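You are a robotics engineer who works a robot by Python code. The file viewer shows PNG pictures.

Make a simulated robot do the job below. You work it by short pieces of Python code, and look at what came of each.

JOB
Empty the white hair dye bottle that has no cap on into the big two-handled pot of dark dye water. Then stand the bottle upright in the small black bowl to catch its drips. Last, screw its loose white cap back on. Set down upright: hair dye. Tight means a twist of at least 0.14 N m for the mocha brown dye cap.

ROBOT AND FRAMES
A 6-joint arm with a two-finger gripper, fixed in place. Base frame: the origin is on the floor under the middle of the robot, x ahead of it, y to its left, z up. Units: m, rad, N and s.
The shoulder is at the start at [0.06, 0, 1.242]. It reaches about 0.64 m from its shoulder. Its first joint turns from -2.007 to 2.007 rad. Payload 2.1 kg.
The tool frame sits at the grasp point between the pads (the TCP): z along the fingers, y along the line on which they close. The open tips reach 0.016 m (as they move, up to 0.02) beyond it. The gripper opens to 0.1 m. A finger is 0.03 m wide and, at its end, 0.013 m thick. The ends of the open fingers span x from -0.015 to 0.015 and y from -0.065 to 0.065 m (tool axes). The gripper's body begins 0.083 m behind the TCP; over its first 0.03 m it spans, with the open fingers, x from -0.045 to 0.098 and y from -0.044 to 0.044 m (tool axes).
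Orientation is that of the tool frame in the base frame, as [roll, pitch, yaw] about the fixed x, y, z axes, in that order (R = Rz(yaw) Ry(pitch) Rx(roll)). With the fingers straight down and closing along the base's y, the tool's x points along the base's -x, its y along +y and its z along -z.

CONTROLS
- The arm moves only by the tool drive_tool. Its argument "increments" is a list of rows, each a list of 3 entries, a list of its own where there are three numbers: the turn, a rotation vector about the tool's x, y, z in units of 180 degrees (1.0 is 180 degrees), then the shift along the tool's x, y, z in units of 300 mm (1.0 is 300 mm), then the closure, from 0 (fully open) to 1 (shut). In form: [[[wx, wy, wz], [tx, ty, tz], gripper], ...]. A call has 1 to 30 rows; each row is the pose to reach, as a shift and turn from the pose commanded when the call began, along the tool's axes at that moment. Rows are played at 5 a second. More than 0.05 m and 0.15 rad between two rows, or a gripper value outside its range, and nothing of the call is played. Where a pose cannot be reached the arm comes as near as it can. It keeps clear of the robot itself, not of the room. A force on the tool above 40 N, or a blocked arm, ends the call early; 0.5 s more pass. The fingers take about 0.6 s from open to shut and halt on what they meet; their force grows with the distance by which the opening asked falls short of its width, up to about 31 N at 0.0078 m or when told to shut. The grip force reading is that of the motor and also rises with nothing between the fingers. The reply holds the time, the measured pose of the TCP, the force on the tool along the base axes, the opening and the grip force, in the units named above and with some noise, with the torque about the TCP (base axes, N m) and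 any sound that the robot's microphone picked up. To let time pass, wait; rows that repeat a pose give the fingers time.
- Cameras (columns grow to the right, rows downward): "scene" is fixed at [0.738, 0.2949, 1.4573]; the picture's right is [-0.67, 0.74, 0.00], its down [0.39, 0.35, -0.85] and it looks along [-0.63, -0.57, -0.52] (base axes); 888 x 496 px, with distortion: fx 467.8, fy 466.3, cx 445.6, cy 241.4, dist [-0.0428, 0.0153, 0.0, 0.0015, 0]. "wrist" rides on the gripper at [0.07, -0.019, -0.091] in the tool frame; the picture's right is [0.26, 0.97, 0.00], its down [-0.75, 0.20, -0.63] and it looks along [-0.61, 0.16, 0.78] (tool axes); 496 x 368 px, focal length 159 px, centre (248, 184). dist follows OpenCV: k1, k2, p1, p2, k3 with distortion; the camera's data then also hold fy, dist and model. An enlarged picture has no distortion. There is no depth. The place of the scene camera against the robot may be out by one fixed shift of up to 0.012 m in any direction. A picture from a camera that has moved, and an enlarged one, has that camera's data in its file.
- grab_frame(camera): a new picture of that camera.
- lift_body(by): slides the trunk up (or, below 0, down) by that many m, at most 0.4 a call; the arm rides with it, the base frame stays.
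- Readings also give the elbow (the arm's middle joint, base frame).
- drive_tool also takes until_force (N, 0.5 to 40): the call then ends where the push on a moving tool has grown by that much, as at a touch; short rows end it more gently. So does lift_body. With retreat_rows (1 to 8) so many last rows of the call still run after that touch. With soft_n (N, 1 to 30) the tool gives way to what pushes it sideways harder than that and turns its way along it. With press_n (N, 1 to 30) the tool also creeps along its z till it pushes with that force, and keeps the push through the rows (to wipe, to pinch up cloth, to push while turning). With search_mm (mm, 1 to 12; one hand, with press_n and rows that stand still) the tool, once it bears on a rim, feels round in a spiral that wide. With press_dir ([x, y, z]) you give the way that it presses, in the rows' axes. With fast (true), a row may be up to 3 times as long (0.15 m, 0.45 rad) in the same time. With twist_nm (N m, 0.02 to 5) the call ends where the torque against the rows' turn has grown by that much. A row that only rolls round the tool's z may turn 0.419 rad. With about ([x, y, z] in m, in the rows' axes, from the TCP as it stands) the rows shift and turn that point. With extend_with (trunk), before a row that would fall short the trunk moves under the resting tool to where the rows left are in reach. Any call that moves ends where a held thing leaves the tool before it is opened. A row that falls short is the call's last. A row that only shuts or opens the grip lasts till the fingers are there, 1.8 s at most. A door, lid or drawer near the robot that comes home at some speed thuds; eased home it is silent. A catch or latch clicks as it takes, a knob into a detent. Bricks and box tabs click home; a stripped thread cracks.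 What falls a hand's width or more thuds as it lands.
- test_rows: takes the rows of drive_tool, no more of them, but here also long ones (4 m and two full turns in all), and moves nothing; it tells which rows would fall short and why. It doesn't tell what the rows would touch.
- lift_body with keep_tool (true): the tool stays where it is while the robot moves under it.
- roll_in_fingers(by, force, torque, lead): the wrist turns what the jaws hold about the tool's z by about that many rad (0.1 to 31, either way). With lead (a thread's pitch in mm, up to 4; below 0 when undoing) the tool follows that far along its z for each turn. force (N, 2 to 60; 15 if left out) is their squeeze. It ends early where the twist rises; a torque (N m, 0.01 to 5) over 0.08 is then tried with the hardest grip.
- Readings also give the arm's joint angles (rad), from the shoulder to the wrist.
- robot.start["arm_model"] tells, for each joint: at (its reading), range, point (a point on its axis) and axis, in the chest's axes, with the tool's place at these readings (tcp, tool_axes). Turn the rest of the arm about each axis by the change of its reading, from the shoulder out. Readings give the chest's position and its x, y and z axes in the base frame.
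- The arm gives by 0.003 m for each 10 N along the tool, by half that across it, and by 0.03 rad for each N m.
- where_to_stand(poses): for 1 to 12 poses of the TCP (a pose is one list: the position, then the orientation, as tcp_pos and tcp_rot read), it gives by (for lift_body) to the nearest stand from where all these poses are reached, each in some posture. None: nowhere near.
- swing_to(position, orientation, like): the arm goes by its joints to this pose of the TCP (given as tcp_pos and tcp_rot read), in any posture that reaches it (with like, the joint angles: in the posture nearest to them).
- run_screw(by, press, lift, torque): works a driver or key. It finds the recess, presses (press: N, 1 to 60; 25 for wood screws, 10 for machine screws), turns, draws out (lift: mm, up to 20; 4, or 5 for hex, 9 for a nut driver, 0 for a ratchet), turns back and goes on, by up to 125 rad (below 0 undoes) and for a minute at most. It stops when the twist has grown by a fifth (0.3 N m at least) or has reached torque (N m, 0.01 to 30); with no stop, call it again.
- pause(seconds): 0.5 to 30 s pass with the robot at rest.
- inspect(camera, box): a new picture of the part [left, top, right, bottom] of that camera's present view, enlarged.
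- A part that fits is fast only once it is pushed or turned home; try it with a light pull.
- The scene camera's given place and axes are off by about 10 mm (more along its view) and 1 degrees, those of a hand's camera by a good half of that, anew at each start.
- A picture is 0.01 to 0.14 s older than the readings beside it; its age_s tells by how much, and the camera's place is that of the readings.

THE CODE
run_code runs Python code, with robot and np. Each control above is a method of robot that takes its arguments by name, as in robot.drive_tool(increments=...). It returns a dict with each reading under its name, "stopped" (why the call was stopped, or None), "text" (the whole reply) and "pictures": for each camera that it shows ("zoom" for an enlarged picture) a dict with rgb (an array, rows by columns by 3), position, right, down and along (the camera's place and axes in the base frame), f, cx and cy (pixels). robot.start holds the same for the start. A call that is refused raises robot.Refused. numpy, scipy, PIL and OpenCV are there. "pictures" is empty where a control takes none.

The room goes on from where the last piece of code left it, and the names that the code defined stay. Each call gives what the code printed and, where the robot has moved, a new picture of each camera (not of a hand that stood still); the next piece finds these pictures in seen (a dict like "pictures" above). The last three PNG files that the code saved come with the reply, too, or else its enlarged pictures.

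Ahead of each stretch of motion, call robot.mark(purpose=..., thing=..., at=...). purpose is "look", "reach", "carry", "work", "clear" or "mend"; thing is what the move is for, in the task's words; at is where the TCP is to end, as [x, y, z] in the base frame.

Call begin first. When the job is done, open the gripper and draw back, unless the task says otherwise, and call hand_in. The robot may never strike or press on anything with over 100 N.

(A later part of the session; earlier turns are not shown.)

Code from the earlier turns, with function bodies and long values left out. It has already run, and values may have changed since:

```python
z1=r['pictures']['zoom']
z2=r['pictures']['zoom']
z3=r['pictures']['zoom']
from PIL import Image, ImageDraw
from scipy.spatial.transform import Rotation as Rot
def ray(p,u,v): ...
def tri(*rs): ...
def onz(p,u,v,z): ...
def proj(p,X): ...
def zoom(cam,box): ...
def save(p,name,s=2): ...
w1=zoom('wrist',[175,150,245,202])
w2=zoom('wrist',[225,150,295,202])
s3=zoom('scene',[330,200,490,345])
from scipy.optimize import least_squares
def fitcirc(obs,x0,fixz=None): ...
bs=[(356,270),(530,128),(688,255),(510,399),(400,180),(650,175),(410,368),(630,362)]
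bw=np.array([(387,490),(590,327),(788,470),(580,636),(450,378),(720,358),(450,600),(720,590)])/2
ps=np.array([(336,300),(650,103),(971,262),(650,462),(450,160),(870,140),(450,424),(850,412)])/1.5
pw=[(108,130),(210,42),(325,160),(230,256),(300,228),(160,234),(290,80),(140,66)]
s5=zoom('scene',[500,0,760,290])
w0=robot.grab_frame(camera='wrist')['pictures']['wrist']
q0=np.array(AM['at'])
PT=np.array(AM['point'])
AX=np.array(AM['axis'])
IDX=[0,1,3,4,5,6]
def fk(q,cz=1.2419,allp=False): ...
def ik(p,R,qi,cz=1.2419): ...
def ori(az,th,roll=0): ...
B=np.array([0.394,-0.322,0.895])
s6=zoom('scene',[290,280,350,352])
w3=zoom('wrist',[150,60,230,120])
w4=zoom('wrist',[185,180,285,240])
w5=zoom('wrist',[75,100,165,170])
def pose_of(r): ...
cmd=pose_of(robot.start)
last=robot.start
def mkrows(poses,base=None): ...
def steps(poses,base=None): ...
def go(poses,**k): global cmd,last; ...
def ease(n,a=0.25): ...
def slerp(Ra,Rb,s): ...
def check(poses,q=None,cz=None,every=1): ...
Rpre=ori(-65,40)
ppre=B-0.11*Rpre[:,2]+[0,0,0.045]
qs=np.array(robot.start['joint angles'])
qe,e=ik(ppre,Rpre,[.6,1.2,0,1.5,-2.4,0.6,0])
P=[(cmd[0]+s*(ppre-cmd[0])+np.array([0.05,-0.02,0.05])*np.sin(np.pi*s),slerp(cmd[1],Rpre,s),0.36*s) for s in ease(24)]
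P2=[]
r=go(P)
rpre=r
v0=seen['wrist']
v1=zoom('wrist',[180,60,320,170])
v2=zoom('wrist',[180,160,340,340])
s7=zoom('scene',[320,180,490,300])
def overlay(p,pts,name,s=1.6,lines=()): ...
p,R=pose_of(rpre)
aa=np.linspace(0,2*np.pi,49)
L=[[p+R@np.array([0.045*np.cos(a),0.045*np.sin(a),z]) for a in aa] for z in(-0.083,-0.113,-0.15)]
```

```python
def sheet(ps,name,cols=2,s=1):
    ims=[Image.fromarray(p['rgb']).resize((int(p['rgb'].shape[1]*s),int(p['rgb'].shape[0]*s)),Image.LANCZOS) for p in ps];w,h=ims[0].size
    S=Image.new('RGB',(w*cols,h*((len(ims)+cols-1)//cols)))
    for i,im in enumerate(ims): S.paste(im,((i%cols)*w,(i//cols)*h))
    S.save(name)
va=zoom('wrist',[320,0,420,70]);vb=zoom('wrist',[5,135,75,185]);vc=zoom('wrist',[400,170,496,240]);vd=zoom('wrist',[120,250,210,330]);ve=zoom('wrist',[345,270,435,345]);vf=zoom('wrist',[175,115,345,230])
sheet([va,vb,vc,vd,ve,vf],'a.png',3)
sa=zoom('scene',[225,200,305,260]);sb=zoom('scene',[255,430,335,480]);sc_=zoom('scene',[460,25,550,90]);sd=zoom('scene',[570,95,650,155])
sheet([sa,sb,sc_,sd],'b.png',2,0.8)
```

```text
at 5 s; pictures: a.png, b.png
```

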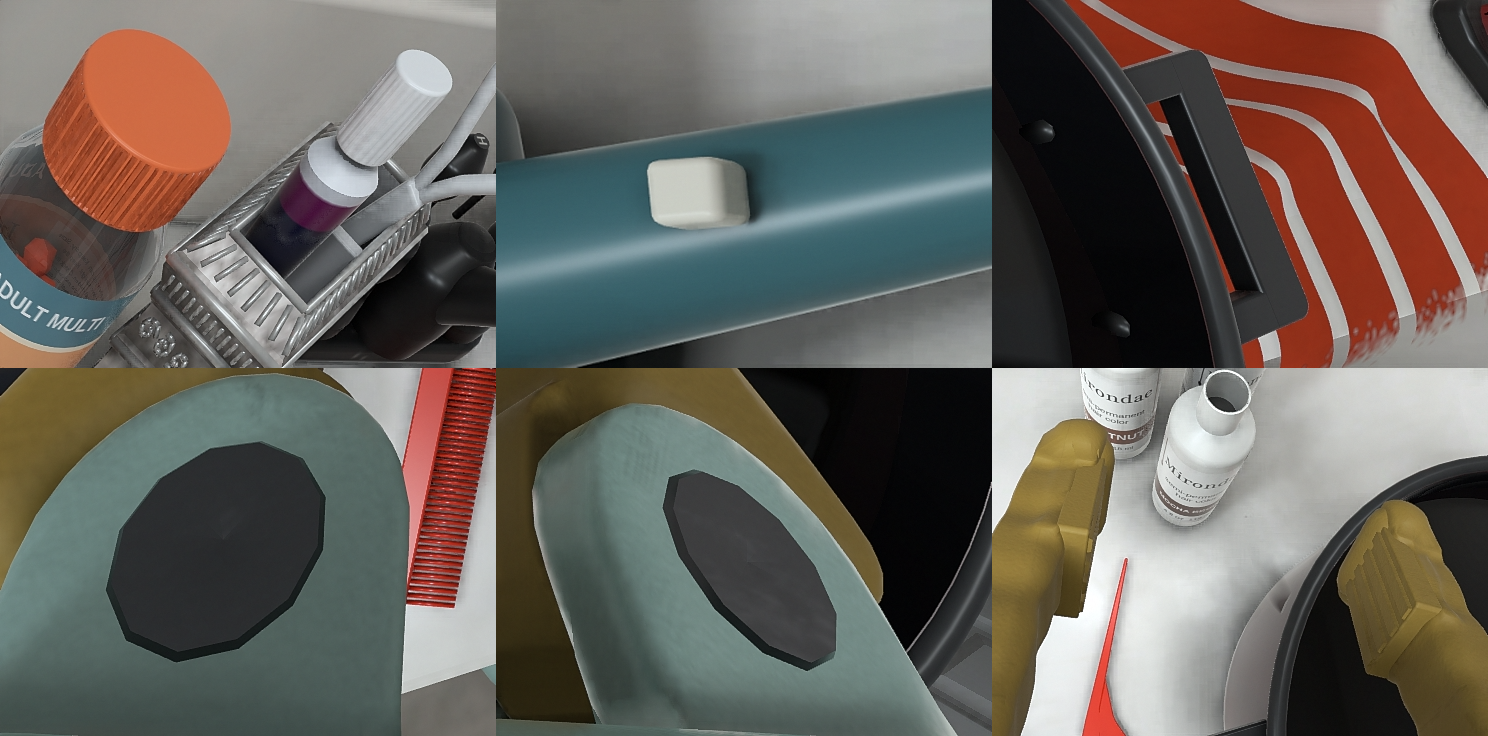

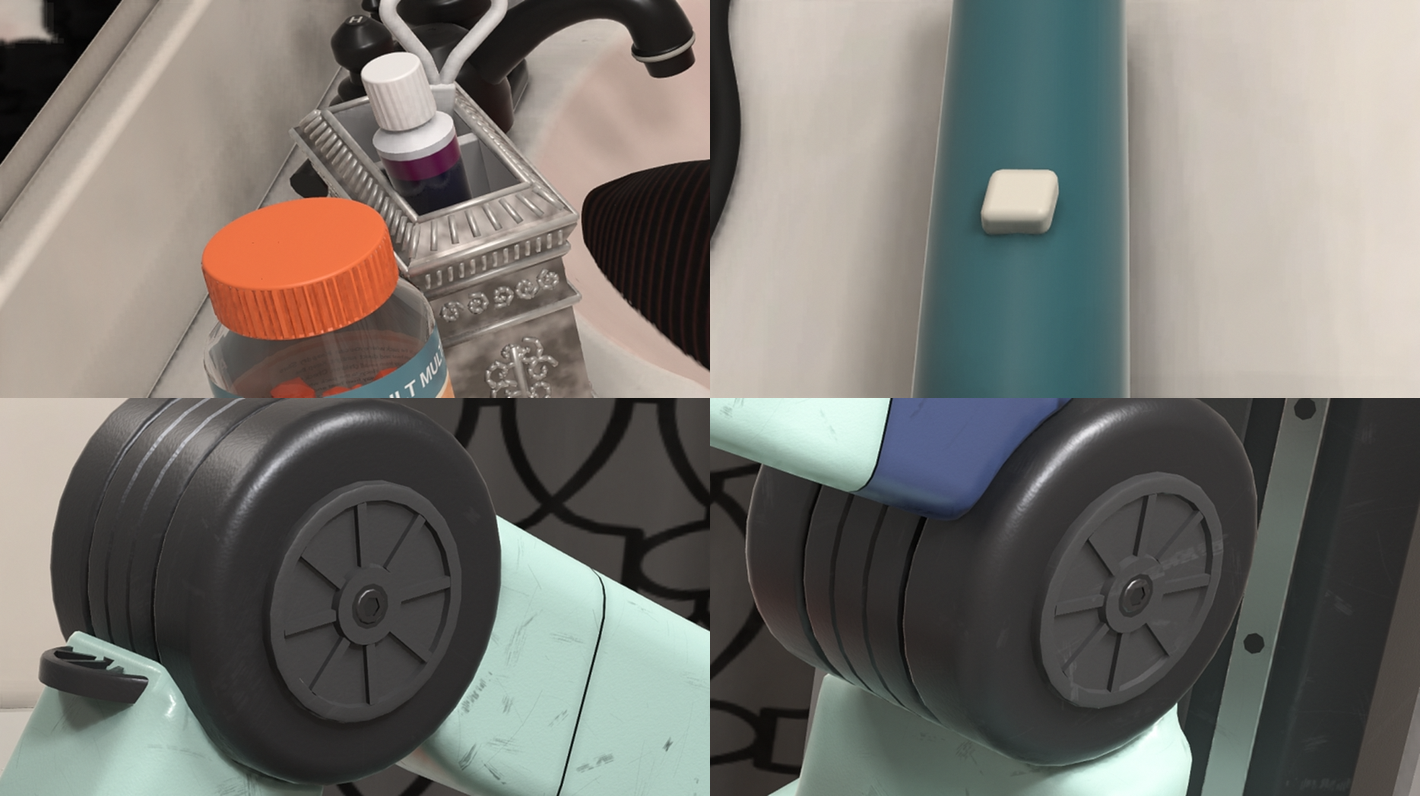

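```python
def isS(p): return p['rgb'].shape[1]==888
OBS={
'mouth':[(s6,668/1.6,110/1.6),(w1,365/2,408/2),(v1,668/2.5,483/2.5)],
'chest':[(s6,302/1.6,251/1.6),(w1,308/2,572/2),(v1,371/2.5,164/2.5)],
'black':[(z1,325,75),(v1,760/2.5,134/2.5)],
'ctip':[(z1,569,401),(v2,421/2.5,76/2.5)],
'ccor':[(z2,662,119),(w2,594/2,53/2),(v2,362/2.5,724/2.5)],
'hin1':[(s3,597/1.5,533/1.5),(w2,218/2,297/2),(v2,513/2.5,461/2.5)],
'hin2':[(s3,765/1.5,519/1.5),(w2,405/2,190/2),(v2,580/2.5,760/2.5)],
'sp1':[(s6,914/1.6,492/1.6),(v1,721/2.5,839/2.5)],
'sp2':[(z2,128,282),(w1,806/2,500/2),(v2,59/2.5,71/2.5)],
'vit':[(w5,274,302),(va,157,100),(sa,296/.8,243/.8)],
'tube':[(w5,151,216),(va,424,73),(sa,391/.8,68/.8)],
'btn':[(w4,275,178),(vb,683-496,187),(sb,(1020-710)/.8,195/.8)],
'fh1':[(w3,143,197),(vc,1179-992,94),(s3,573/1.5,94/1.5)],
'fh2':[(w3,236,105),(vc,1264-992,292),(s3,703/1.5,87/1.5)],
'cap':[(z2,258.5,181),(w1,878/2,411/2)],
}
def axis_of(q,j,cz=1.2419):
    T=np.eye(4)
    for i in IDX:
        if i==j: return T[:3,:3]@PT[i]+T[:3,3]+[0,0,cz],T[:3,:3]@AX[i]
        R=Rot.from_rotvec(AX[i]/np.linalg.norm(AX[i])*(q[i]-q0[i])).as_matrix()
        M=np.eye(4);M[:3,:3]=R;M[:3,3]=PT[i]-R@PT[i];T=T@M
qp=np.array(rpre['joint angles']);pp,Rp=pose_of(rpre)
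print(fk(qp)[:3,3],pp,axis_of(qp,3),axis_of(qp,5),pp-0.22*Rp[:,2])
HUB=[(s5,549/1.5,323/1.5,*axis_of(qs,1),0),(sd,(1138-710)/.8,(597-398)/.8,*axis_of(qp,1),0),(sc_,373/.8,(606-398)/.8,*axis_of(qp,3),1),(s7,975/1.6,214/1.6,pp-0.22*Rp[:,2],-axis_of(qp,5)[1],2)]
def corr(p,x):
    c=x[:6] if isS(p) else x[6:12]
    Rc=np.c_[p['right'],p['down'],p['along']];R2=Rc@Rot.from_rotvec(c[3:]).as_matrix()
    q=dict(p);q['position']=p['position']+Rc@c[:3];q['right'],q['down'],q['along']=R2.T;return q
def bundle(extra=None,nex=0):
    names=list(OBS)
    X0=np.concatenate([tri(*[ray(*o) for o in OBS[n]])[0] for n in names])
    def f(x,v=False):
        out=[x[:3]/0.008,x[3:6]/0.012,x[6:9]/0.004,x[9:12]/0.007,(x[12:15]-[.04,.035,.027])/0.01]
        for i,n in enumerate(names):
            X=x[15+3*i:18+3*i];rr=[]
            for p,u,v_ in OBS[n]:
                e=(proj(corr(p,x),X)[0]-[u,v_])/p['f'];rr.append(e*1000);out.append(e/(0.0006 if isS(p) else 0.002))
            if v: print(n,X,np.round(np.concatenate(rr),1))
        for p,u,v_,o,a,k in HUB:
            e=(proj(corr(p,x),o+a*x[12+k])[0]-[u,v_])/p['f'];out.append(e/0.002)
            if v: print('hub',e*1000)
        if extra: out.append(extra(x,v))
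        return np.concatenate(out)
    s=least_squares(f,np.r_[np.zeros(12),.04,.035,.027,X0,np.zeros(nex)],x_scale=0.01)
    f(s.x,True);C=np.linalg.inv(s.jac.T@s.jac);print(s.x[:15],np.sqrt(np.diag(C))[:18])
    return s.x,{n:s.x[15+3*i:18+3*i] for i,n in enumerate(names)}
CX,LM=bundle()
```

```text
[ 0.3591 -0.2455  1.01  ] [ 0.3599 -0.2463  1.0103] (array([ 0.2392, -0.0724,  1.3481]), array([0.3747, 0.9272, 0.0001])) (array([ 0.2885, -0.0924,  1.1514]), array([-0.9326, -0.3505, -0.086 ])) [ 0.2891 -0.0933  1.1517]
mouth [ 0.3959 -0.3263  0.9412] [ 0.1 -0.  -0.6 -0.5 -0.4 -0.2]
chest [ 0.4563 -0.3369  0.9434] [ 0.2  0.1 -0.6  0.1  0.  -0.4]
black [ 0.4173 -0.3825  0.9441] [-0.  -0.  -0.1  0.1]
ctip [ 0.4003 -0.269   0.8221] [ 0.   0.  -0.  -0.1]
ccor [ 0.292  -0.0912  0.8226] [ 0.3 -0.  -0.5  1.2  0.1 -0.5]
hin1 [ 0.3252 -0.1914  0.9393] [ 0.2 -0.  -0.2  0.1 -0.2 -0.2]
hin2 [ 0.2828 -0.1538  0.9395] [ 0.2 -0.1  0.5  0.6 -0.2 -0.5]
sp1 [ 0.3541 -0.3424  0.8195] [ 0.1  0.  -0.1 -0.5]
sp2 [ 0.4966 -0.1985  0.8194] [ 0.1  0.  -0.6 -0.6 -0.3 -0.4]
vit [ 0.3728 -0.5811  0.9401] [-0.1  1.5  0.9  0.9 -0.2  0.1]
tube [ 0.31   -0.6189  0.9655] [-0.2 -0.2 -0.4 -0.4  0.2 -0. ]
btn [ 0.593  -0.1309  0.8696] [ 0.4 -1.  -0.   1.9 -0.6 -0.2]
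fh1 [ 0.1281 -0.418   0.9398] [ 1.3 -0.7  1.3 -0.8 -0.2  0.7]
fh2 [ 0.0846 -0.381   0.94  ] [ 0.  -0.4 -1.   1.3 -0.5 -0.6]
cap [ 0.4386 -0.1844  0.8393] [-0.  -0.   0.2 -0.1]
hub [0.5521 0.8722]
hub [-0.148   0.0902]
hub [-0.1712  0.4665]
hub [0.7171 0.4594]
[ 0.0026 -0.006   0.008  -0.0119 -0.0045  0.0089 -0.0079  0.006   0.0089
  0.0046 -0.0038 -0.0003  0.0444  0.0355  0.0305] [0.0034 0.0026 0.0025 0.0032 0.0041 0.0026 0.0012 0.0012 0.0012 0.0024
 0.0023 0.0044 0.0015 0.0027 0.0033 0.0013 0.0012 0.0018]
at 5 s; pictures: none, as the robot has not moved
```

```python
C=lambda p:corr(p,CX)
def toolray(p,u,v,pose):
    o,d=ray(C(p),u,v);return pose[1].T@(o-pose[0]),pose[1].T@d
def sym(a,b,pose):
    o,d=toolray(*a,pose);m=np.array([1,-1,1]);return tri((o*m,d*m),toolray(*b,pose))
print('cam in tool',toolray(vf,0,0,(pp,Rp))[0])
A,_=sym((v2,335/2.5,178/2.5),(v2,930/2.5,152/2.5),(pp,Rp));print('pad rear top',A,_)
A2,_=sym((vf,105,101),(vf,400,162),(pp,Rp));print('pad front top',A2,_)
A3,_=sym((vd,222,175),(ve,255,200),(pp,Rp));print('pin',A3,_)
overlay(C(s7),[pp+Rp@(a*m) for a in(A,A2,A3) for m in([1,1,1],[1,-1,1])],'c.png')
print('bowl rim',fitcirc([(C(z2),bs),(C(w2),bw)],[.4,0,.95,.06]))
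pv=np.array([(667,400),(700,185),(810,0),(690,590),(760,760)])/2.5
print('pot rim',fitcirc([(C(s3),ps),(C(z3),pw),(C(v2),pv)],[.25,-.2,1.0,.12]))
def circ(c,r,z): return [[c[0]+r*np.cos(a),c[1]+r*np.sin(a),z] for a in aa]
m=LM['mouth']
overlay(C(s6),[],'a.png',lines=[circ(m,.01,.9412),circ(m,.01,.9235),circ(m,.0215,.91),circ(m,.0215,.823),circ(LM['chest'],.0138,.9435),circ(LM['chest'],.0138,.9235)])
```

```text
cam in tool [ 0.0575 -0.0227 -0.0885]
pad rear top [ 0.0126  0.027  -0.034 ] [0.0068, 0.0068]
pad front top [0.0121 0.0339 0.0029] [0.0011, 0.0011]
pin [ 0.0132  0.0315 -0.0756] [0.0002, 0.0002]
bowl rim (array([ 0.4105, -0.057 ,  0.8724,  0.0614]), np.float64(0.0009551434683232468))
pot rim (array([ 0.2046, -0.2855,  0.9472,  0.1226]), np.float64(0.003073865107208154))
at 5 s; pictures: c.png, a.png
```

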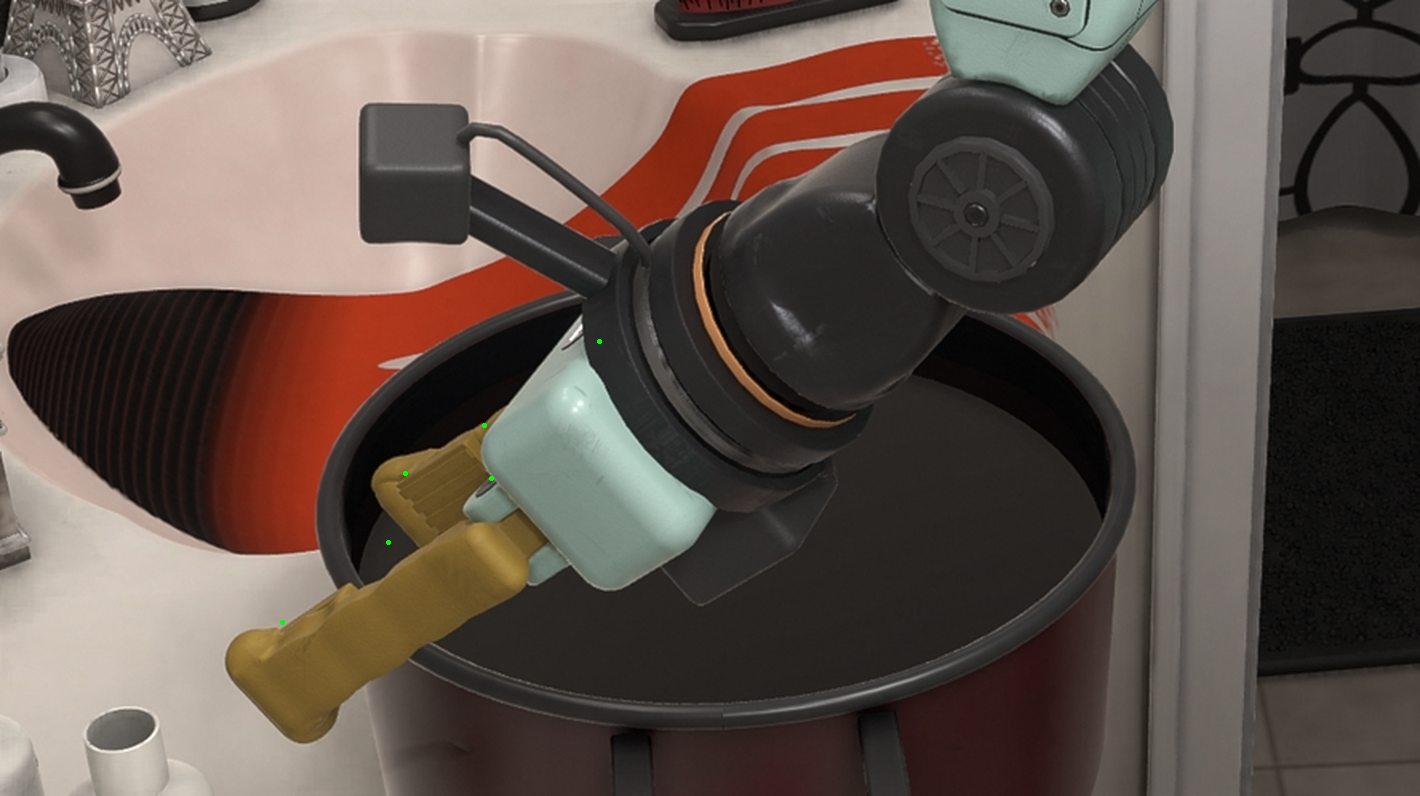

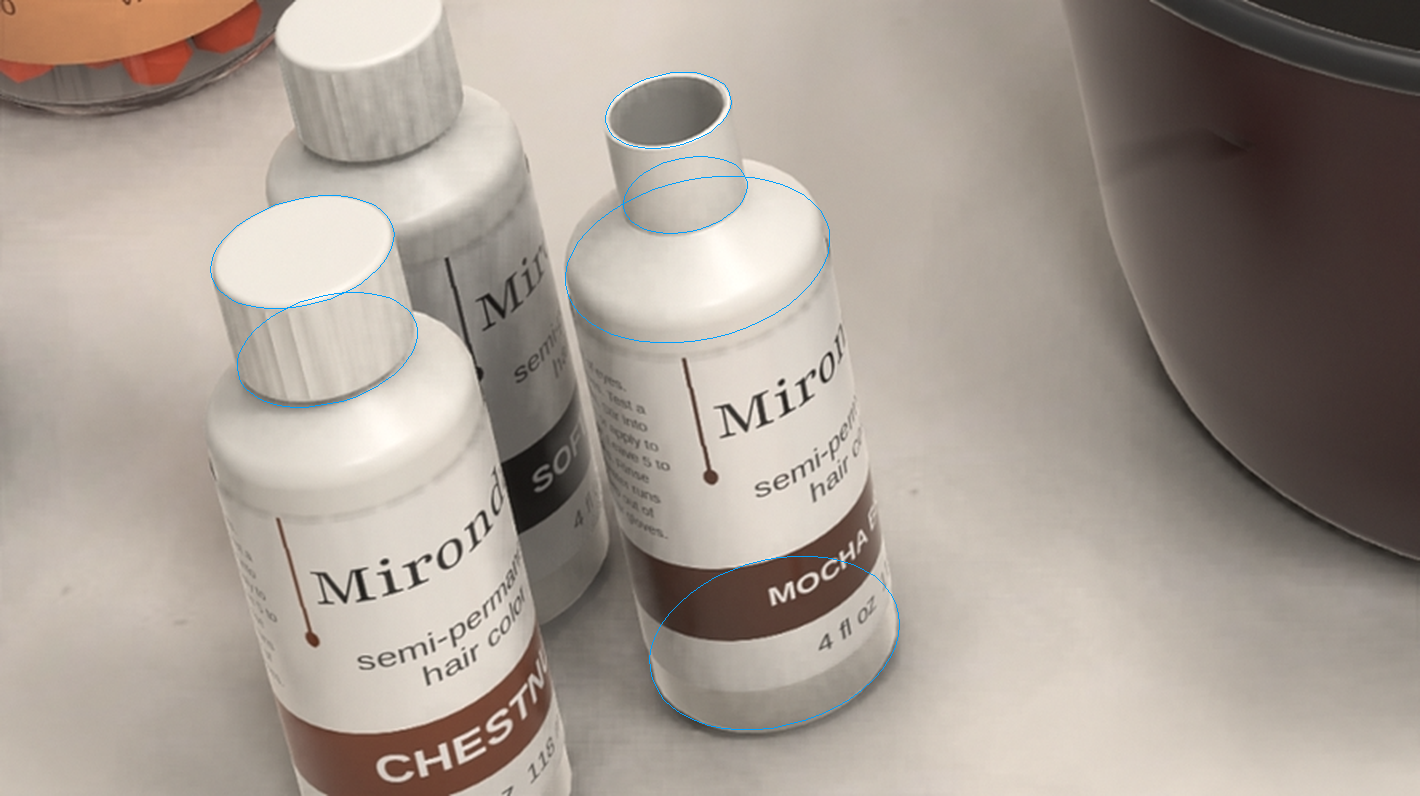

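```python
def ony(p,u,v,y,pose,ax=1):
    o,d=toolray(p,u,v,pose);return o+d*(y-o[ax])/d[ax]
for y in(0,-0.015,-0.025):
    print(y,[ony(s7,u/1.6,v/1.6,y,(pp,Rp)) for u,v in[(662,567),(700,604),(795,552),(836,482)]])
print('body',[ony(s7,u/1.6,v/1.6,-0.04,(pp,Rp)) for u,v in[(482,455),(605,590),(712,510),(575,365)]])
print('cam',[ony(s7,u/1.6,v/1.6,-0.03,(pp,Rp)) for u,v in[(360,242),(470,242),(360,150),(470,150)]])
print('finger',[ony(s7,u/1.6,v/1.6,-0.045,(pp,Rp)) for u,v in[(226,660),(300,742),(480,525),(527,580)]])
print('pad rear top',sym((v2,357/2.5,22/2.5),(v2,930/2.5,152/2.5),(pp,Rp)))
print('pad rear bottom',sym((v2,335/2.5,178/2.5),(v2,842/2.5,275/2.5),(pp,Rp)))
s8=zoom('scene',[325,225,430,295])
g=(255*(s8['rgb']/255.)**0.55).astype(np.uint8);save({'rgb':g},'a.png',1.6);save(vf,'b.png',2.5)
```

```text
0 [array([-0.0354,  0.    , -0.0694]), array([-0.0483,  0.    , -0.0706]), array([-0.0491,  0.    , -0.1032]), array([-0.0394,  0.    , -0.1258])]
-0.015 [array([-0.0309, -0.015 , -0.0821]), array([-0.0435, -0.015 , -0.0832]), array([-0.0443, -0.015 , -0.1149]), array([-0.0348, -0.015 , -0.137 ])]
-0.025 [array([-0.0279, -0.025 , -0.0905]), array([-0.0403, -0.025 , -0.0917]), array([-0.0411, -0.025 , -0.1228]), array([-0.0318, -0.025 , -0.1444])]
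body [array([ 0.0206, -0.04  , -0.0856]), array([-0.0212, -0.04  , -0.086 ]), array([-0.0182, -0.04  , -0.1248]), array([ 0.026 , -0.04  , -0.1227])]
cam [array([ 0.0738, -0.03  , -0.0919]), array([ 0.0596, -0.03  , -0.1153]), array([ 0.0898, -0.03  , -0.1092]), array([ 0.0756, -0.03  , -0.132 ])]
finger [array([ 0.0143, -0.045 ,  0.014 ]), array([-0.0129, -0.045 ,  0.0149]), array([ 0.0085, -0.045 , -0.0757]), array([-0.0082, -0.045 , -0.075 ])]
pad rear top (array([ 0.0122,  0.0309, -0.0218]), [0.0002, 0.0002])
pad rear bottom (array([-0.0087,  0.0311, -0.0219]), [0.0001, 0.0001])
at 5 s; pictures: a.png, b.png
```

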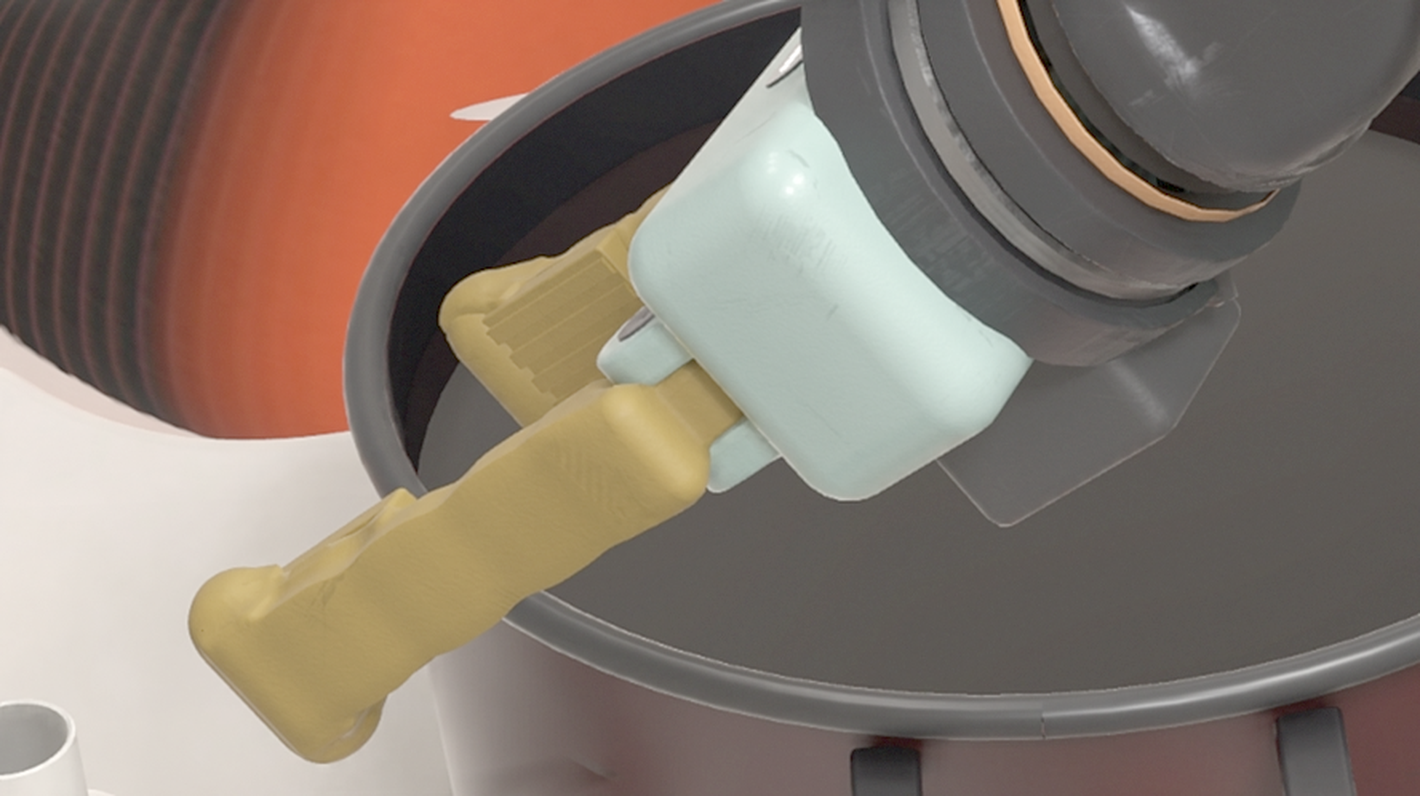

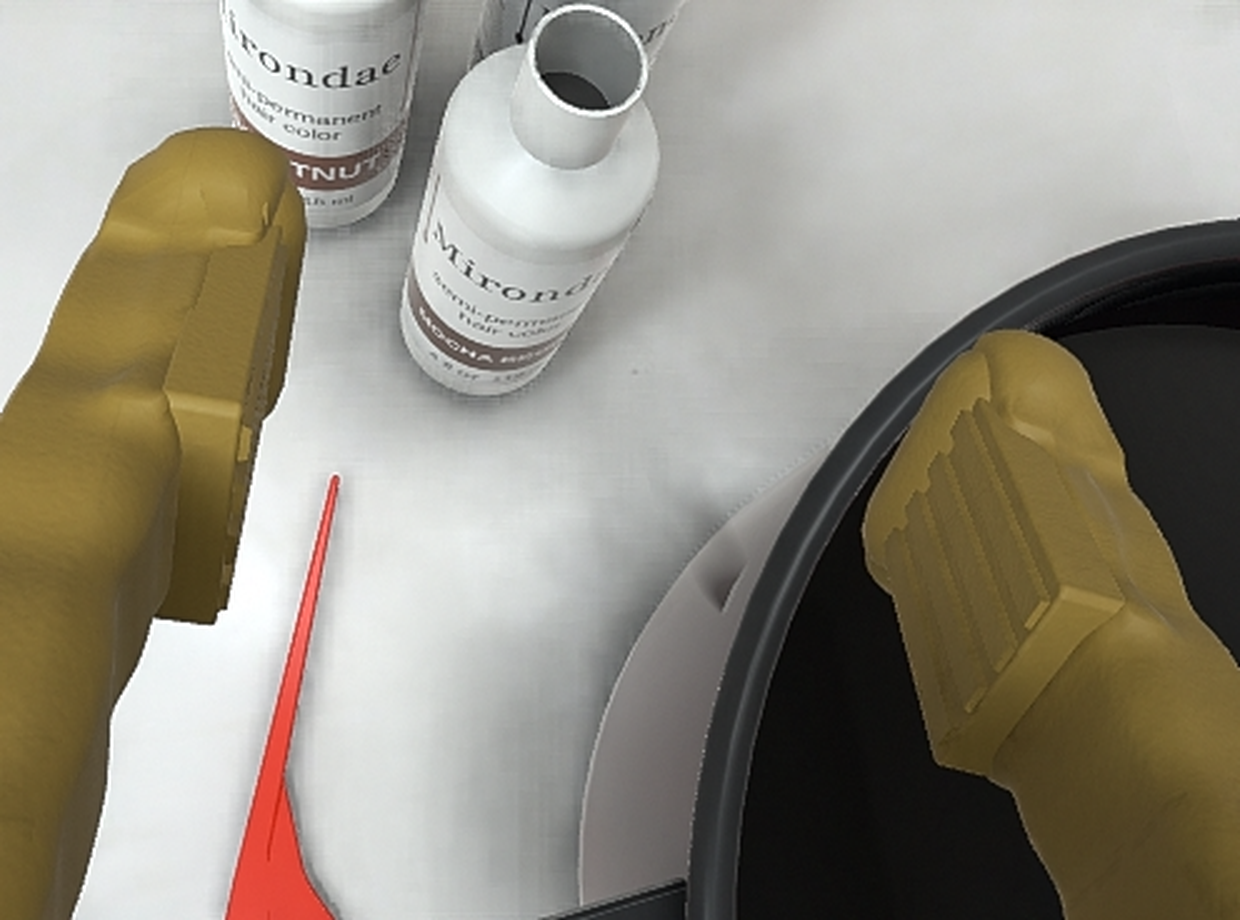

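```python
def extra(x,v):
    out=[]
    y,z,hx=x[-3:]+[0.031,-0.022,0.0105]
    for (p,u,v_),t in [((vf,241/2.5,408/2.5),[hx,-y,z]),((vf,1058/2.5,587/2.5),[hx,y,z]),((vf,219/2.5,624/2.5),[-hx,-y,z]),((vf,940/2.5,764/2.5),[-hx,y,z]),((s8,597/1.6,243/1.6),[hx,y,z]),((s8,403/1.6,489/1.6),[hx,-y,z])]:
        e=(proj(corr(p,x),pp+Rp@t)[0]-[u,v_])/p['f'];out.append(e/(0.001 if isS(p) else 0.004))
        if v: print('pad',np.round(t,4),e*1000)
    return np.concatenate(out)
CX,LM=bundle(extra,3)
bowl,_=fitcirc([(C(z2),bs),(C(w2),bw)],[.4,0,.95,.06]);pot,_=fitcirc([(C(s3),ps),(C(z3),pw),(C(v2),pv)],[.25,-.2,1.0,.12]);print(bowl,pot,(LM['hin1']+LM['hin2']+LM['fh1']+LM['fh2'])/4)
def box(x,y,z,n=7): return np.array(np.meshgrid(np.linspace(*x,n),np.linspace(*y,n),np.linspace(*z,n))).reshape(3,-1).T
def cloud(w):
    c=[box((-.025,.025),(-.044,.044),(-.125,-.083)),box((-.045,0),(-.02,.02),(-.125,-.083)),box((.055,.098),(-.042,-.003),(-.13,-.083))]
    c+=[np.array([[r*np.cos(a),r*np.sin(a),z] for a in aa]) for r,z in[(.043,-.115),(.043,-.13),(.04,-.145),(.036,-.16),(.036,-.18),(.036,-.2),(.038,-.22),(.036,-.245)]]
    f=[]
    for z in np.linspace(-.08,.019,12):
        s=(z+.08)/.099;yo=.05+s*(w*.6-.005+.014-.05)
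        f+=[[x,sg*y,z] for x in(-.014,0,.014) for y in(yo,yo-.007,yo-.014) for sg in(1,-1)]
    return np.vstack(c),np.array(f)
def dcyl(X,c,r,top):
    a=np.hypot(X[:,0]-c[0],X[:,1]-c[1])-r;b=X[:,2]-top
    return (np.hypot(np.maximum(a,0),np.maximum(b,0))+np.minimum(np.maximum(a,b),0)).min()
hc=(LM['hin1']+LM['hin2'])/2;hv=LM['hin2']-LM['hin1'];hv[2]=0;hv/=np.linalg.norm(hv);hu=np.array([hv[1],-hv[0],0])
def dhandle(X):
    D=X-hc;q=np.c_[np.abs(D@hu+0.01)-0.024,np.abs(D@hv)-0.04,np.abs(D[:,2]+0.004)-0.005]
    return (np.linalg.norm(np.maximum(q,0),axis=1)+np.minimum(q.max(1),0)).min()
def clear(p,R,w):
    b,f=cloud(w);X=np.vstack([b,f])@R.T+p
    return np.round(1000*np.array([dcyl(X,pot,0.124,0.951),dhandle(X),dcyl(X,LM['chest'],.0215,.918),dcyl(X,LM['black'],.0215,.918),dcyl(b@R.T+p,bowl,.062,.873)])).astype(int)
print(hu)
for az in(-55,-60,-65,-70,-75):
    for th in(30,35,40,45):
        R=ori(az,th);G=np.r_[LM['mouth'][:2],0.895]
        print(az,th,[clear(G+d*R[:,2],R,0.054)[:4] for d in(0,0.005)])
```

```text
mouth [ 0.3966 -0.3265  0.9406] [ 0.1 -0.  -0.5 -0.3 -0.3 -0.1]
chest [ 0.4571 -0.3371  0.9428] [ 0.2  0.1 -0.6  0.1  0.  -0.4]
black [ 0.4181 -0.3827  0.9435] [-0.  -0.  -0.1  0.1]
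ctip [ 0.4009 -0.2691  0.8213] [ 0.   0.  -0.  -0.1]
ccor [ 0.2924 -0.0911  0.822 ] [ 0.3 -0.  -0.1  1.2  0.1 -0.6]
hin1 [ 0.3258 -0.1915  0.9388] [ 0.1 -0.   0.   0.4 -0.  -0.3]
hin2 [ 0.2833 -0.1538  0.939 ] [ 0.2 -0.1  0.9  1.  -0.  -0.6]
sp1 [ 0.3547 -0.3426  0.8187] [ 0.1  0.  -0.1 -0.5]
sp2 [ 0.4973 -0.1985  0.8186] [ 0.1  0.  -0.5 -0.8 -0.4 -0.4]
vit [ 0.3735 -0.5814  0.9395] [-0.2  1.6  0.9  0.9 -0.2  0.1]
tube [ 0.3108 -0.6192  0.965 ] [-0.4  0.  -0.4 -0.4  0.2  0. ]
btn [ 0.5938 -0.1307  0.8687] [ 0.3 -1.3 -0.1  1.8 -0.6 -0.2]
fh1 [ 0.1285 -0.4183  0.9395] [ 1.3 -0.7  1.2 -0.7 -0.2  0.6]
fh2 [ 0.0849 -0.3813  0.9397] [ 0.2 -0.5 -1.   1.4 -0.6 -0.7]
cap [ 0.4392 -0.1844  0.8385] [-0.  -0.   0.3 -0.1]
hub [0.6483 0.8333]
hub [-0.0817  0.1033]
hub [-0.0788  0.2526]
hub [0.706  0.3742]
pad [ 0.0105 -0.0318 -0.0196] [1.5432 1.1755]
pad [ 0.0105  0.0318 -0.0196] [3.5488 1.0964]
pad [-0.0105 -0.0318 -0.0196] [-3.3245  0.4051]
pad [-0.0105  0.0318 -0.0196] [-3.4494 -3.4695]
pad [ 0.0105  0.0318 -0.0196] [0.0783 0.7807]
pad [ 0.0105 -0.0318 -0.0196] [-0.0673 -0.5748]
[ 0.0021 -0.0052  0.0068 -0.0114 -0.0044  0.0082 -0.0087  0.0055  0.0092
  0.0039 -0.003  -0.0009  0.0445  0.0349  0.0316] [0.0028 0.0019 0.0017 0.0028 0.0033 0.0018 0.0003 0.0009 0.001  0.0018
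 0.0017 0.0032 0.0015 0.0025 0.0028 0.0007 0.0011 0.0014]
[ 0.411  -0.0569  0.8716  0.0615] [ 0.205  -0.2858  0.9466  0.1227] [ 0.2056 -0.2862  0.9392]
[0.6625 0.749  0.    ]
-55 30 [array([-26,  -4,  -2,  16]), array([-25,  -2,  -6,  12])]
-55 35 [array([-21,   2,  -2,  16]), array([-20,   3,  -6,  12])]
-55 40 [array([-17,   8,  -2,  16]), array([-16,  10,  -5,  12])]
-55 45 [array([-12,  17,  -1,  16]), array([-13,  18,  -5,  12])]
-60 30 [array([-20,  -4,  -5,  19]), array([-20,  -5,  -9,  15])]
-60 35 [array([-17,   3,  -5,  19]), array([-16,   3,  -8,  15])]
-60 40 [array([-13,   6,  -5,  19]), array([-13,  10,  -8,  15])]
-60 45 [array([-10,  16,  -4,  19]), array([-9, 16, -8, 16])]
-65 30 [array([-12,  -4,  -7,  22]), array([-12,  -4, -10,  18])]
-65 35 [array([-11,   5,  -7,  22]), array([-11,   4, -10,  18])]
-65 40 [array([-8,  9, -7, 22]), array([ -9,  12, -10,  18])]
-65 45 [array([-6, 17, -7, 22]), array([-6, 18, -9, 19])]
-70 30 [array([-5, -3, -8, 24]), array([-4, -1, -9, 20])]
-70 35 [array([-4,  7, -8, 24]), array([-3,  7, -9, 20])]
-70 40 [array([-3, 12, -8, 24]), array([-2, 15, -9, 21])]
-70 45 [array([-2, 20, -8, 24]), array([-1, 21, -9, 21])]
-75 30 [array([ 1,  0, -7, 21]), array([ 2,  3, -7, 17])]
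-75 35 [array([ 1, 10, -7, 20]), array([ 2, 10, -7, 17])]
-75 40 [array([ 2, 16, -7, 21]), array([ 3, 19, -7, 17])]
-75 45 [array([ 3, 23, -7, 21]), array([ 3, 24, -7, 18])]
at 5 s; pictures: none, as the robot has not moved
```

```python
for x in(0.010,0.013):
    print('outer L',x,np.array([ony(vf,u/2.5,v/2.5,x,(pp,Rp),0)[1:] for u,v in[(170,133),(128,168),(104,222),(70,285),(42,345),(0,415)]]).round(4).tolist())
    print('outer R',x,np.array([ony(vf,u/2.5,v/2.5,x,(pp,Rp),0)[1:] for u,v in[(1050,338),(1085,372),(1122,452),(1150,520),(1185,590),(1238,670)]]).round(4).tolist())
    print('outer L2',x,np.array([ony(v0,u,v,x,(pp,Rp),0)[1:] for u,v in[(160,196),(152,215),(125,243),(92,282)]]).round(4).tolist())
print('pad front',sym((vf,281/2.5,228/2.5),(vf,985/2.5,400/2.5),(pp,Rp)))
ps0=pose_of(robot.start)
print('open pad rear top',sym((w0,465/2.5,400/2.5),(w0,848/2.5,490/2.5),ps0),sym((w0,461/2.5,481/2.5),(w0,801/2.5,545/2.5),ps0))
print('open outer',ony(w0,400/2.5,323/2.5,0.013,ps0,0),ony(w0,385/2.5,365/2.5,0.012,ps0,0))
# platform
print('side',[onz(C(w0),u/2.5,v/2.5,z) for u,v,z in[(793,293,1.1),(880,130,1.1),(762,345,1.07),(810,420,1.13)]])
print('front',[onz(C(s5),u/1.5,v/1.5,z) for u,v,z in[(420,550,1.1),(663,641,1.1),(806,630,1.1)]])
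G=np.r_[LM['mouth'][:2],0.888]
def eul(R): return Rot.from_matrix(R).as_euler('xyz').tolist()
capP=np.r_[LM['cap'][:2],0.84]
Rg=ori(-96,20)
print(robot.where_to_stand(poses=[G.tolist()+eul(Rg)])['text'])
for th in(90,88,86,84):
    print(th,robot.where_to_stand(poses=[capP.tolist()+eul(ori(-26,th,180))])['text'])
```

```text
outer L 0.01 [[-0.0474, 0.0248], [-0.0488, 0.0148], [-0.0477, 0.0036], [-0.0471, -0.0076], [-0.0463, -0.0164], [-0.046, -0.0253]]
outer R 0.01 [[0.0502, 0.0299], [0.0519, 0.023], [0.0491, 0.0064], [0.0467, -0.0053], [0.0453, -0.0152], [0.0453, -0.0246]]
outer L2 0.01 [[-0.0446, -0.045], [-0.0435, -0.0538], [-0.0459, -0.0642], [-0.0472, -0.074]]
outer L 0.013 [[-0.0459, 0.0177], [-0.0472, 0.0083], [-0.0462, -0.0022], [-0.0456, -0.0127], [-0.0449, -0.0209], [-0.0446, -0.0293]]
outer R 0.013 [[0.0456, 0.0224], [0.0471, 0.016], [0.0445, 0.0005], [0.0423, -0.0105], [0.041, -0.0198], [0.041, -0.0286]]
outer L2 0.013 [[-0.0432, -0.0477], [-0.0422, -0.0559], [-0.0444, -0.0657], [-0.0457, -0.0749]]
pad front (array([0.0113, 0.0339, 0.0078]), [0.0, 0.0])
open pad rear top (array([ 0.0073,  0.046 , -0.0156]), [0.0006, 0.0006]) (array([-0.0153,  0.0464, -0.0156]), [0.0, 0.0])
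open outer [ 0.013  -0.0656  0.0019] [ 0.012  -0.0613 -0.0155]
side [array([ 0.0608, -0.0978,  1.1   ]), array([-0.0378, -0.0963,  1.1   ]), array([ 0.1132, -0.0872,  1.07  ]), array([ 0.1443, -0.0445,  1.13  ])]
front [array([ 0.152, -0.04 ,  1.1  ]), array([0.1533, 0.1181, 1.1   ]), array([0.0903, 0.1734, 1.1   ])]
by: -0.3
90 by: None
88 by: None
86 by: None
84 by: -0.2
at 5 s; pictures: scene, wrist
```

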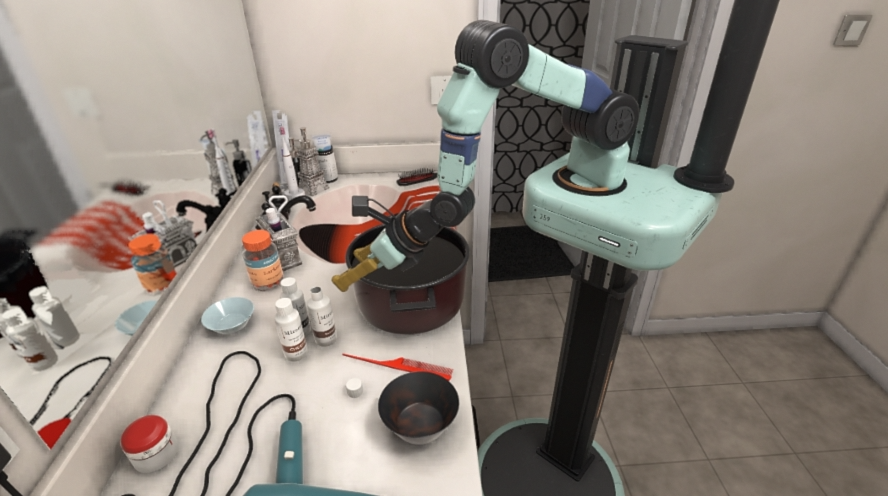

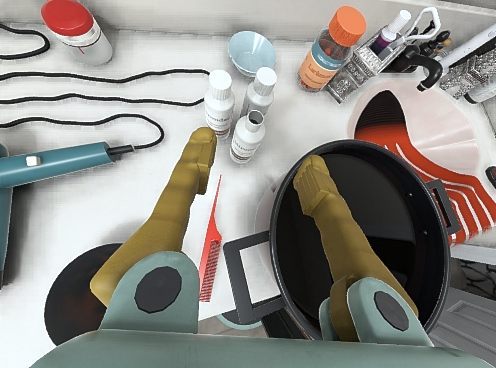

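```python
for az in(-90,-96):
  for th in(15,20,25,30):
    R=ori(az,th);print(az,th,robot.where_to_stand(poses=[G.tolist()+eul(R)])['text'],ik(G,R,qp,1.04),clear(G+0.003*R[:,2],R,0.048))
for az in(-60,-80,-96):
    R=ori(az,22);Pb=np.r_[bowl[:2],0.891];print('bowl',az,robot.where_to_stand(poses=[Pb.tolist()+eul(R)])['text'],ik(Pb,R,qp,1.04),clear(Pb,R,0.07))
for az in(-100,-115):
  q=qp
  for ro,th,P_ in[(0,22,[.29,-.31,1.05]),(90,10,[.25,-.31,1.03]),(170,0,[.21,-.31,1.07])]:
    R=ori(az,th,ro);q,e=ik(np.array(P_),R,q,1.04);print('pour',az,ro,robot.where_to_stand(poses=[P_+eul(R)])['text'],q,e)
Pc=np.r_[bowl[:2],0.97];print(robot.where_to_stand(poses=[Pc.tolist()+eul(ori(0,90,180))])['text'],ik(Pc,ori(0,90,180),[0,1,0,1,0,1,0],1.04))
```

```text
-90 15 by: -0.3 (array([ 0.3265,  1.1964,  0.    ,  1.3282, -1.6829,  1.1698, -0.6377]), 6.258776403209962e-13) [20 13 -1 10 33]
-90 20 by: -0.3 (array([ 0.3418,  1.1358,  0.    ,  1.3511, -1.6178,  1.0893, -0.7041]), 5.739785951018214e-13) [20 13 -1  9 50]
-90 25 by: -0.2 (array([ 0.361 ,  1.0832,  0.    ,  1.3587, -1.5388,  1.0128, -0.7899]), 1.0675330220942227e-12) [19 15 -1  9 66]
-90 30 by: -0.2 (array([ 0.3839,  1.0394,  0.    ,  1.3509, -1.4418,  0.9437, -0.8972]), 1.6935195490415961e-12) [19 18 -1  9 81]
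-96 15 by: -0.3 (array([ 0.3105,  1.2856,  0.    ,  1.1104, -1.5386,  1.2408, -0.7782]), 2.3151720689173e-08) [26 27 -1  7 33]
-96 20 by: -0.3 (array([ 0.3254,  1.223 ,  0.    ,  1.1436, -1.4706,  1.172 , -0.8344]), 1.820261474530001e-08) [26 27 -1  7 50]
-96 25 by: -0.2 (array([ 0.3443,  1.169 ,  0.    ,  1.1602, -1.3924,  1.1076, -0.908 ]), 2.1328778332841882e-08) [25 27 -1  6 66]
-96 30 by: -0.2 (array([ 0.3669,  1.124 ,  0.    ,  1.1608, -1.3016,  1.0506, -0.9994]), 3.158377985714689e-08) [25 27 -1  6 81]
bowl -60 by: -0.1 (array([-0.4484,  0.8771,  0.    ,  1.959 , -1.5209,  1.183 , -0.3301]), 4.4337471573297146e-13) [128  94 226 262  32]
bowl -80 by: -0.3 (array([-0.4282,  1.0628,  0.    ,  1.4592, -1.1452,  1.4002, -0.6071]), 3.956023911940393e-09) [130  95 242 278  32]
bowl -96 by: -0.3 (array([-0.3738,  1.3125,  0.    ,  0.8823, -0.979 ,  1.6988, -0.813 ]), 1.0165306108567271e-11) [137 101 231 279  32]
pour -100 0 by: 0.0 [ 0.3899  0.3804  0.      1.8469 -1.3792  1.1749 -0.9949] 2.5655444839097156e-10
pour -100 90 by: 0.0 [ 0.4013  0.4302  0.      2.1744 -1.6762  1.3052  1.0279] 1.8026365701147248e-08
pour -100 170 by: 0.0 [ 0.4601  0.3124  0.      2.3809 -1.8296  1.4484  2.5347] 2.093433274722272e-10
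pour -115 0 by: -0.1 [ 0.3767  0.6041  0.      1.4669 -1.2045  1.4393 -1.0835] 5.204361473406411e-10
pour -115 90 by: -0.1 [ 0.3834  0.6103  0.      1.8236 -1.4171  1.4726  0.8601] 1.948137208490742e-12
pour -115 170 by: 0.0 [ 0.427   0.4846  0.      2.0563 -1.5632  1.5761  2.3664] 6.034195911266252e-14
by: 0.0 (array([ 0.1604,  0.6244,  0.    ,  1.1421, -0.0002,  1.3752, -0.1604]), 1.143606487079565e-09)
at 5 s; pictures: scene, wrist
```

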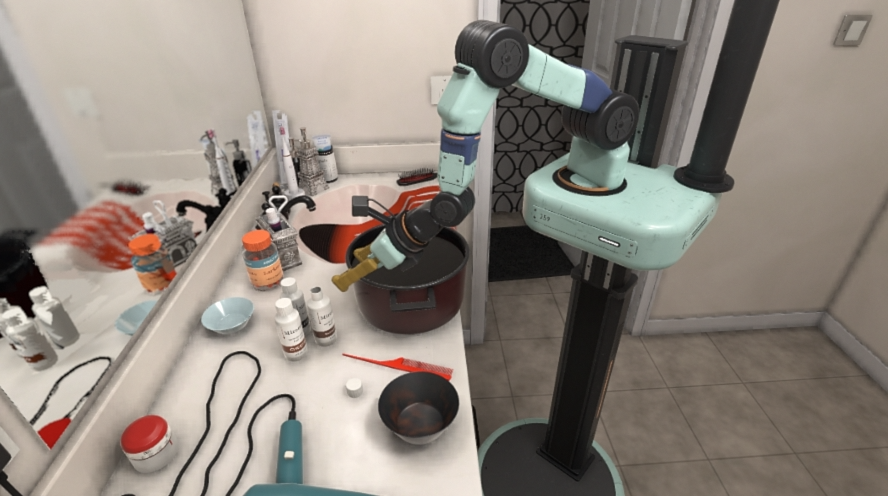

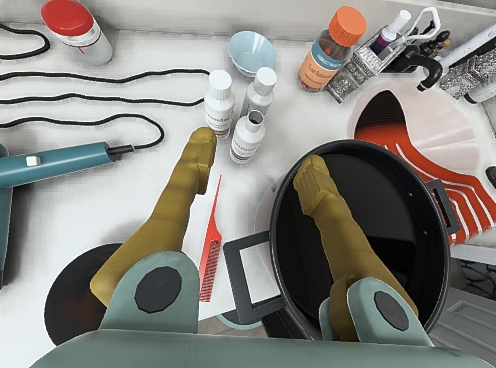

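```python
Rg=ori(-95,25);G=np.r_[LM['mouth'][:2],0.888]
robot.mark(purpose='reach',thing='white hair dye bottle that has no cap on',at=G.tolist())
r=robot.lift_body(by=-0.2,keep_tool=True);print(r['text']);last=r;cmd=pose_of(r)
def bez(ctrl,s):
    c=[np.array(x,float) for x in ctrl]
    while len(c)>1: c=[a*(1-s)+b*s for a,b in zip(c,c[1:])]
    return c[0]
pe=G-0.052*Rg[:,2]
P=[(bez([cmd[0],[0.407,-0.245,0.985],pe-0.03*Rg[:,2],pe],s),slerp(cmd[1],Rg,min(1,1-(1-s)**2)),0.36+s*0.155) for s in ease(12)]
print(steps(P))
for p,R,g in P: print(p,clear(p,R,0.1*(1-g)))
print(robot.test_rows(increments=mkrows(P+[(G+0.004*Rg[:,2],Rg,0.5)]))['text'])
```

```text
time: 8.6
tcp_pos: [0.3588, -0.2458, 1.0109]
tcp_rot: [3.139, -0.871, -1.137]
wrist_force: [0.9, 0.3, -0.4]
torque: [-0.01, 0.02, -0.01]
width: 0.0641
finger_force: 0.1
joint angles: [0.387, 0.185, 0.0, 2.053, -1.274, 0.578, -1.381]
elbow: [0.126, -0.0251, 1.2529]
trunk travel left (down, up): [-0.677, 0.313]
chest position: [0.0006, 0.0001, 1.0453]
chest axes: [[1.0, 0.0, 0.0], [0.0, 1.0, -0.0001], [0.0, 0.0001, 1.0]]
(np.float64(0.0157), 0.1003)
[ 0.3614 -0.2458  1.0094] [ 36  65 117 140 164]
[ 0.3687 -0.2458  1.0046] [ 31  62 109 135 155]
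[ 0.3788 -0.2461  0.9953] [ 24  56  97 127 139]
[ 0.3881 -0.2473  0.9827] [ 21  49  83 117 122]
[ 0.3946 -0.2493  0.9692] [ 24  40  70 106 105]
[ 0.3987 -0.2522  0.9555] [28 31 57 96 91]
[ 0.401  -0.2562  0.9422] [30 22 46 87 79]
[ 0.4019 -0.2613  0.9302] [31 16 35 78 69]
[ 0.4018 -0.2676  0.9201] [31 14 26 69 61]
[ 0.4013 -0.2739  0.9136] [31 15 20 62 58]
[ 0.4009 -0.2781  0.9107] [31 16 17 58 57]
[ 0.4007 -0.2796  0.91  ] [31 16 16 57 57]
every row is in reach
at 9 s; pictures: scene, wrist
```

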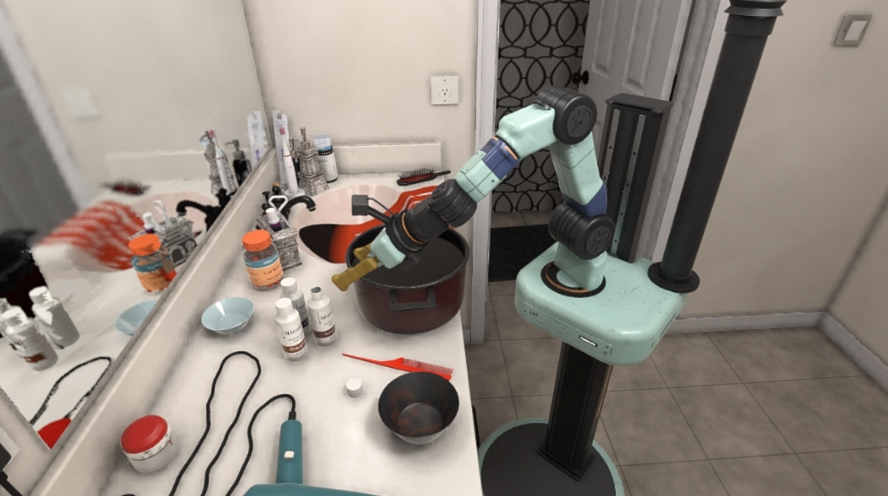

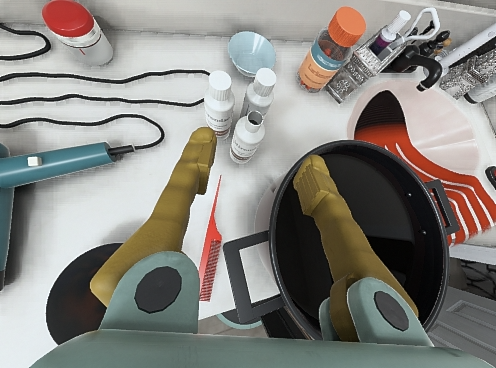

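```python
r=go(P);r2=r;print(cmd[0],eul(cmd[1]))
u1=zoom('wrist',[130,60,370,250]);
m=LM['mouth'];ch=LM['chest']
overlay(C(u1),[],'a.png',2.5,lines=[circ(m,.01,m[2]),circ(m,.0215,.888),circ(ch,.0215,.888),circ(ch,.0135,ch[2])])
s9=zoom('scene',[260,260,420,400]);save(s9,'b.png',1.3)
```

```text
time: 11.5
tcp_pos: [0.402, -0.2799, 0.909]
tcp_rot: [-3.141, -1.133, -1.651]
wrist_force: [0.7, -0.6, 0.3]
torque: [0.01, 0.01, 0.03]
width: 0.0481
finger_force: 0.1
joint angles: [0.223, 1.059, 0.0, 1.314, -1.349, 1.166, -0.845]
elbow: [0.2595, -0.0447, 1.1247]
joints allow a turn about the tool's z of: [3.84, -2.094]
trunk travel left (down, up): [-0.677, 0.313]
chest position: [0.0006, 0.0001, 1.0453]
chest axes: [[1.0, 0.0, 0.0], [0.0, 1.0, -0.0001], [0.0, 0.0001, 1.0]]
[ 0.4007 -0.2796  0.91  ] [3.1415926535897922, -1.134464013796314, -1.6580627893946123]
at 12 s; pictures: scene, wrist, a.png, b.png
```

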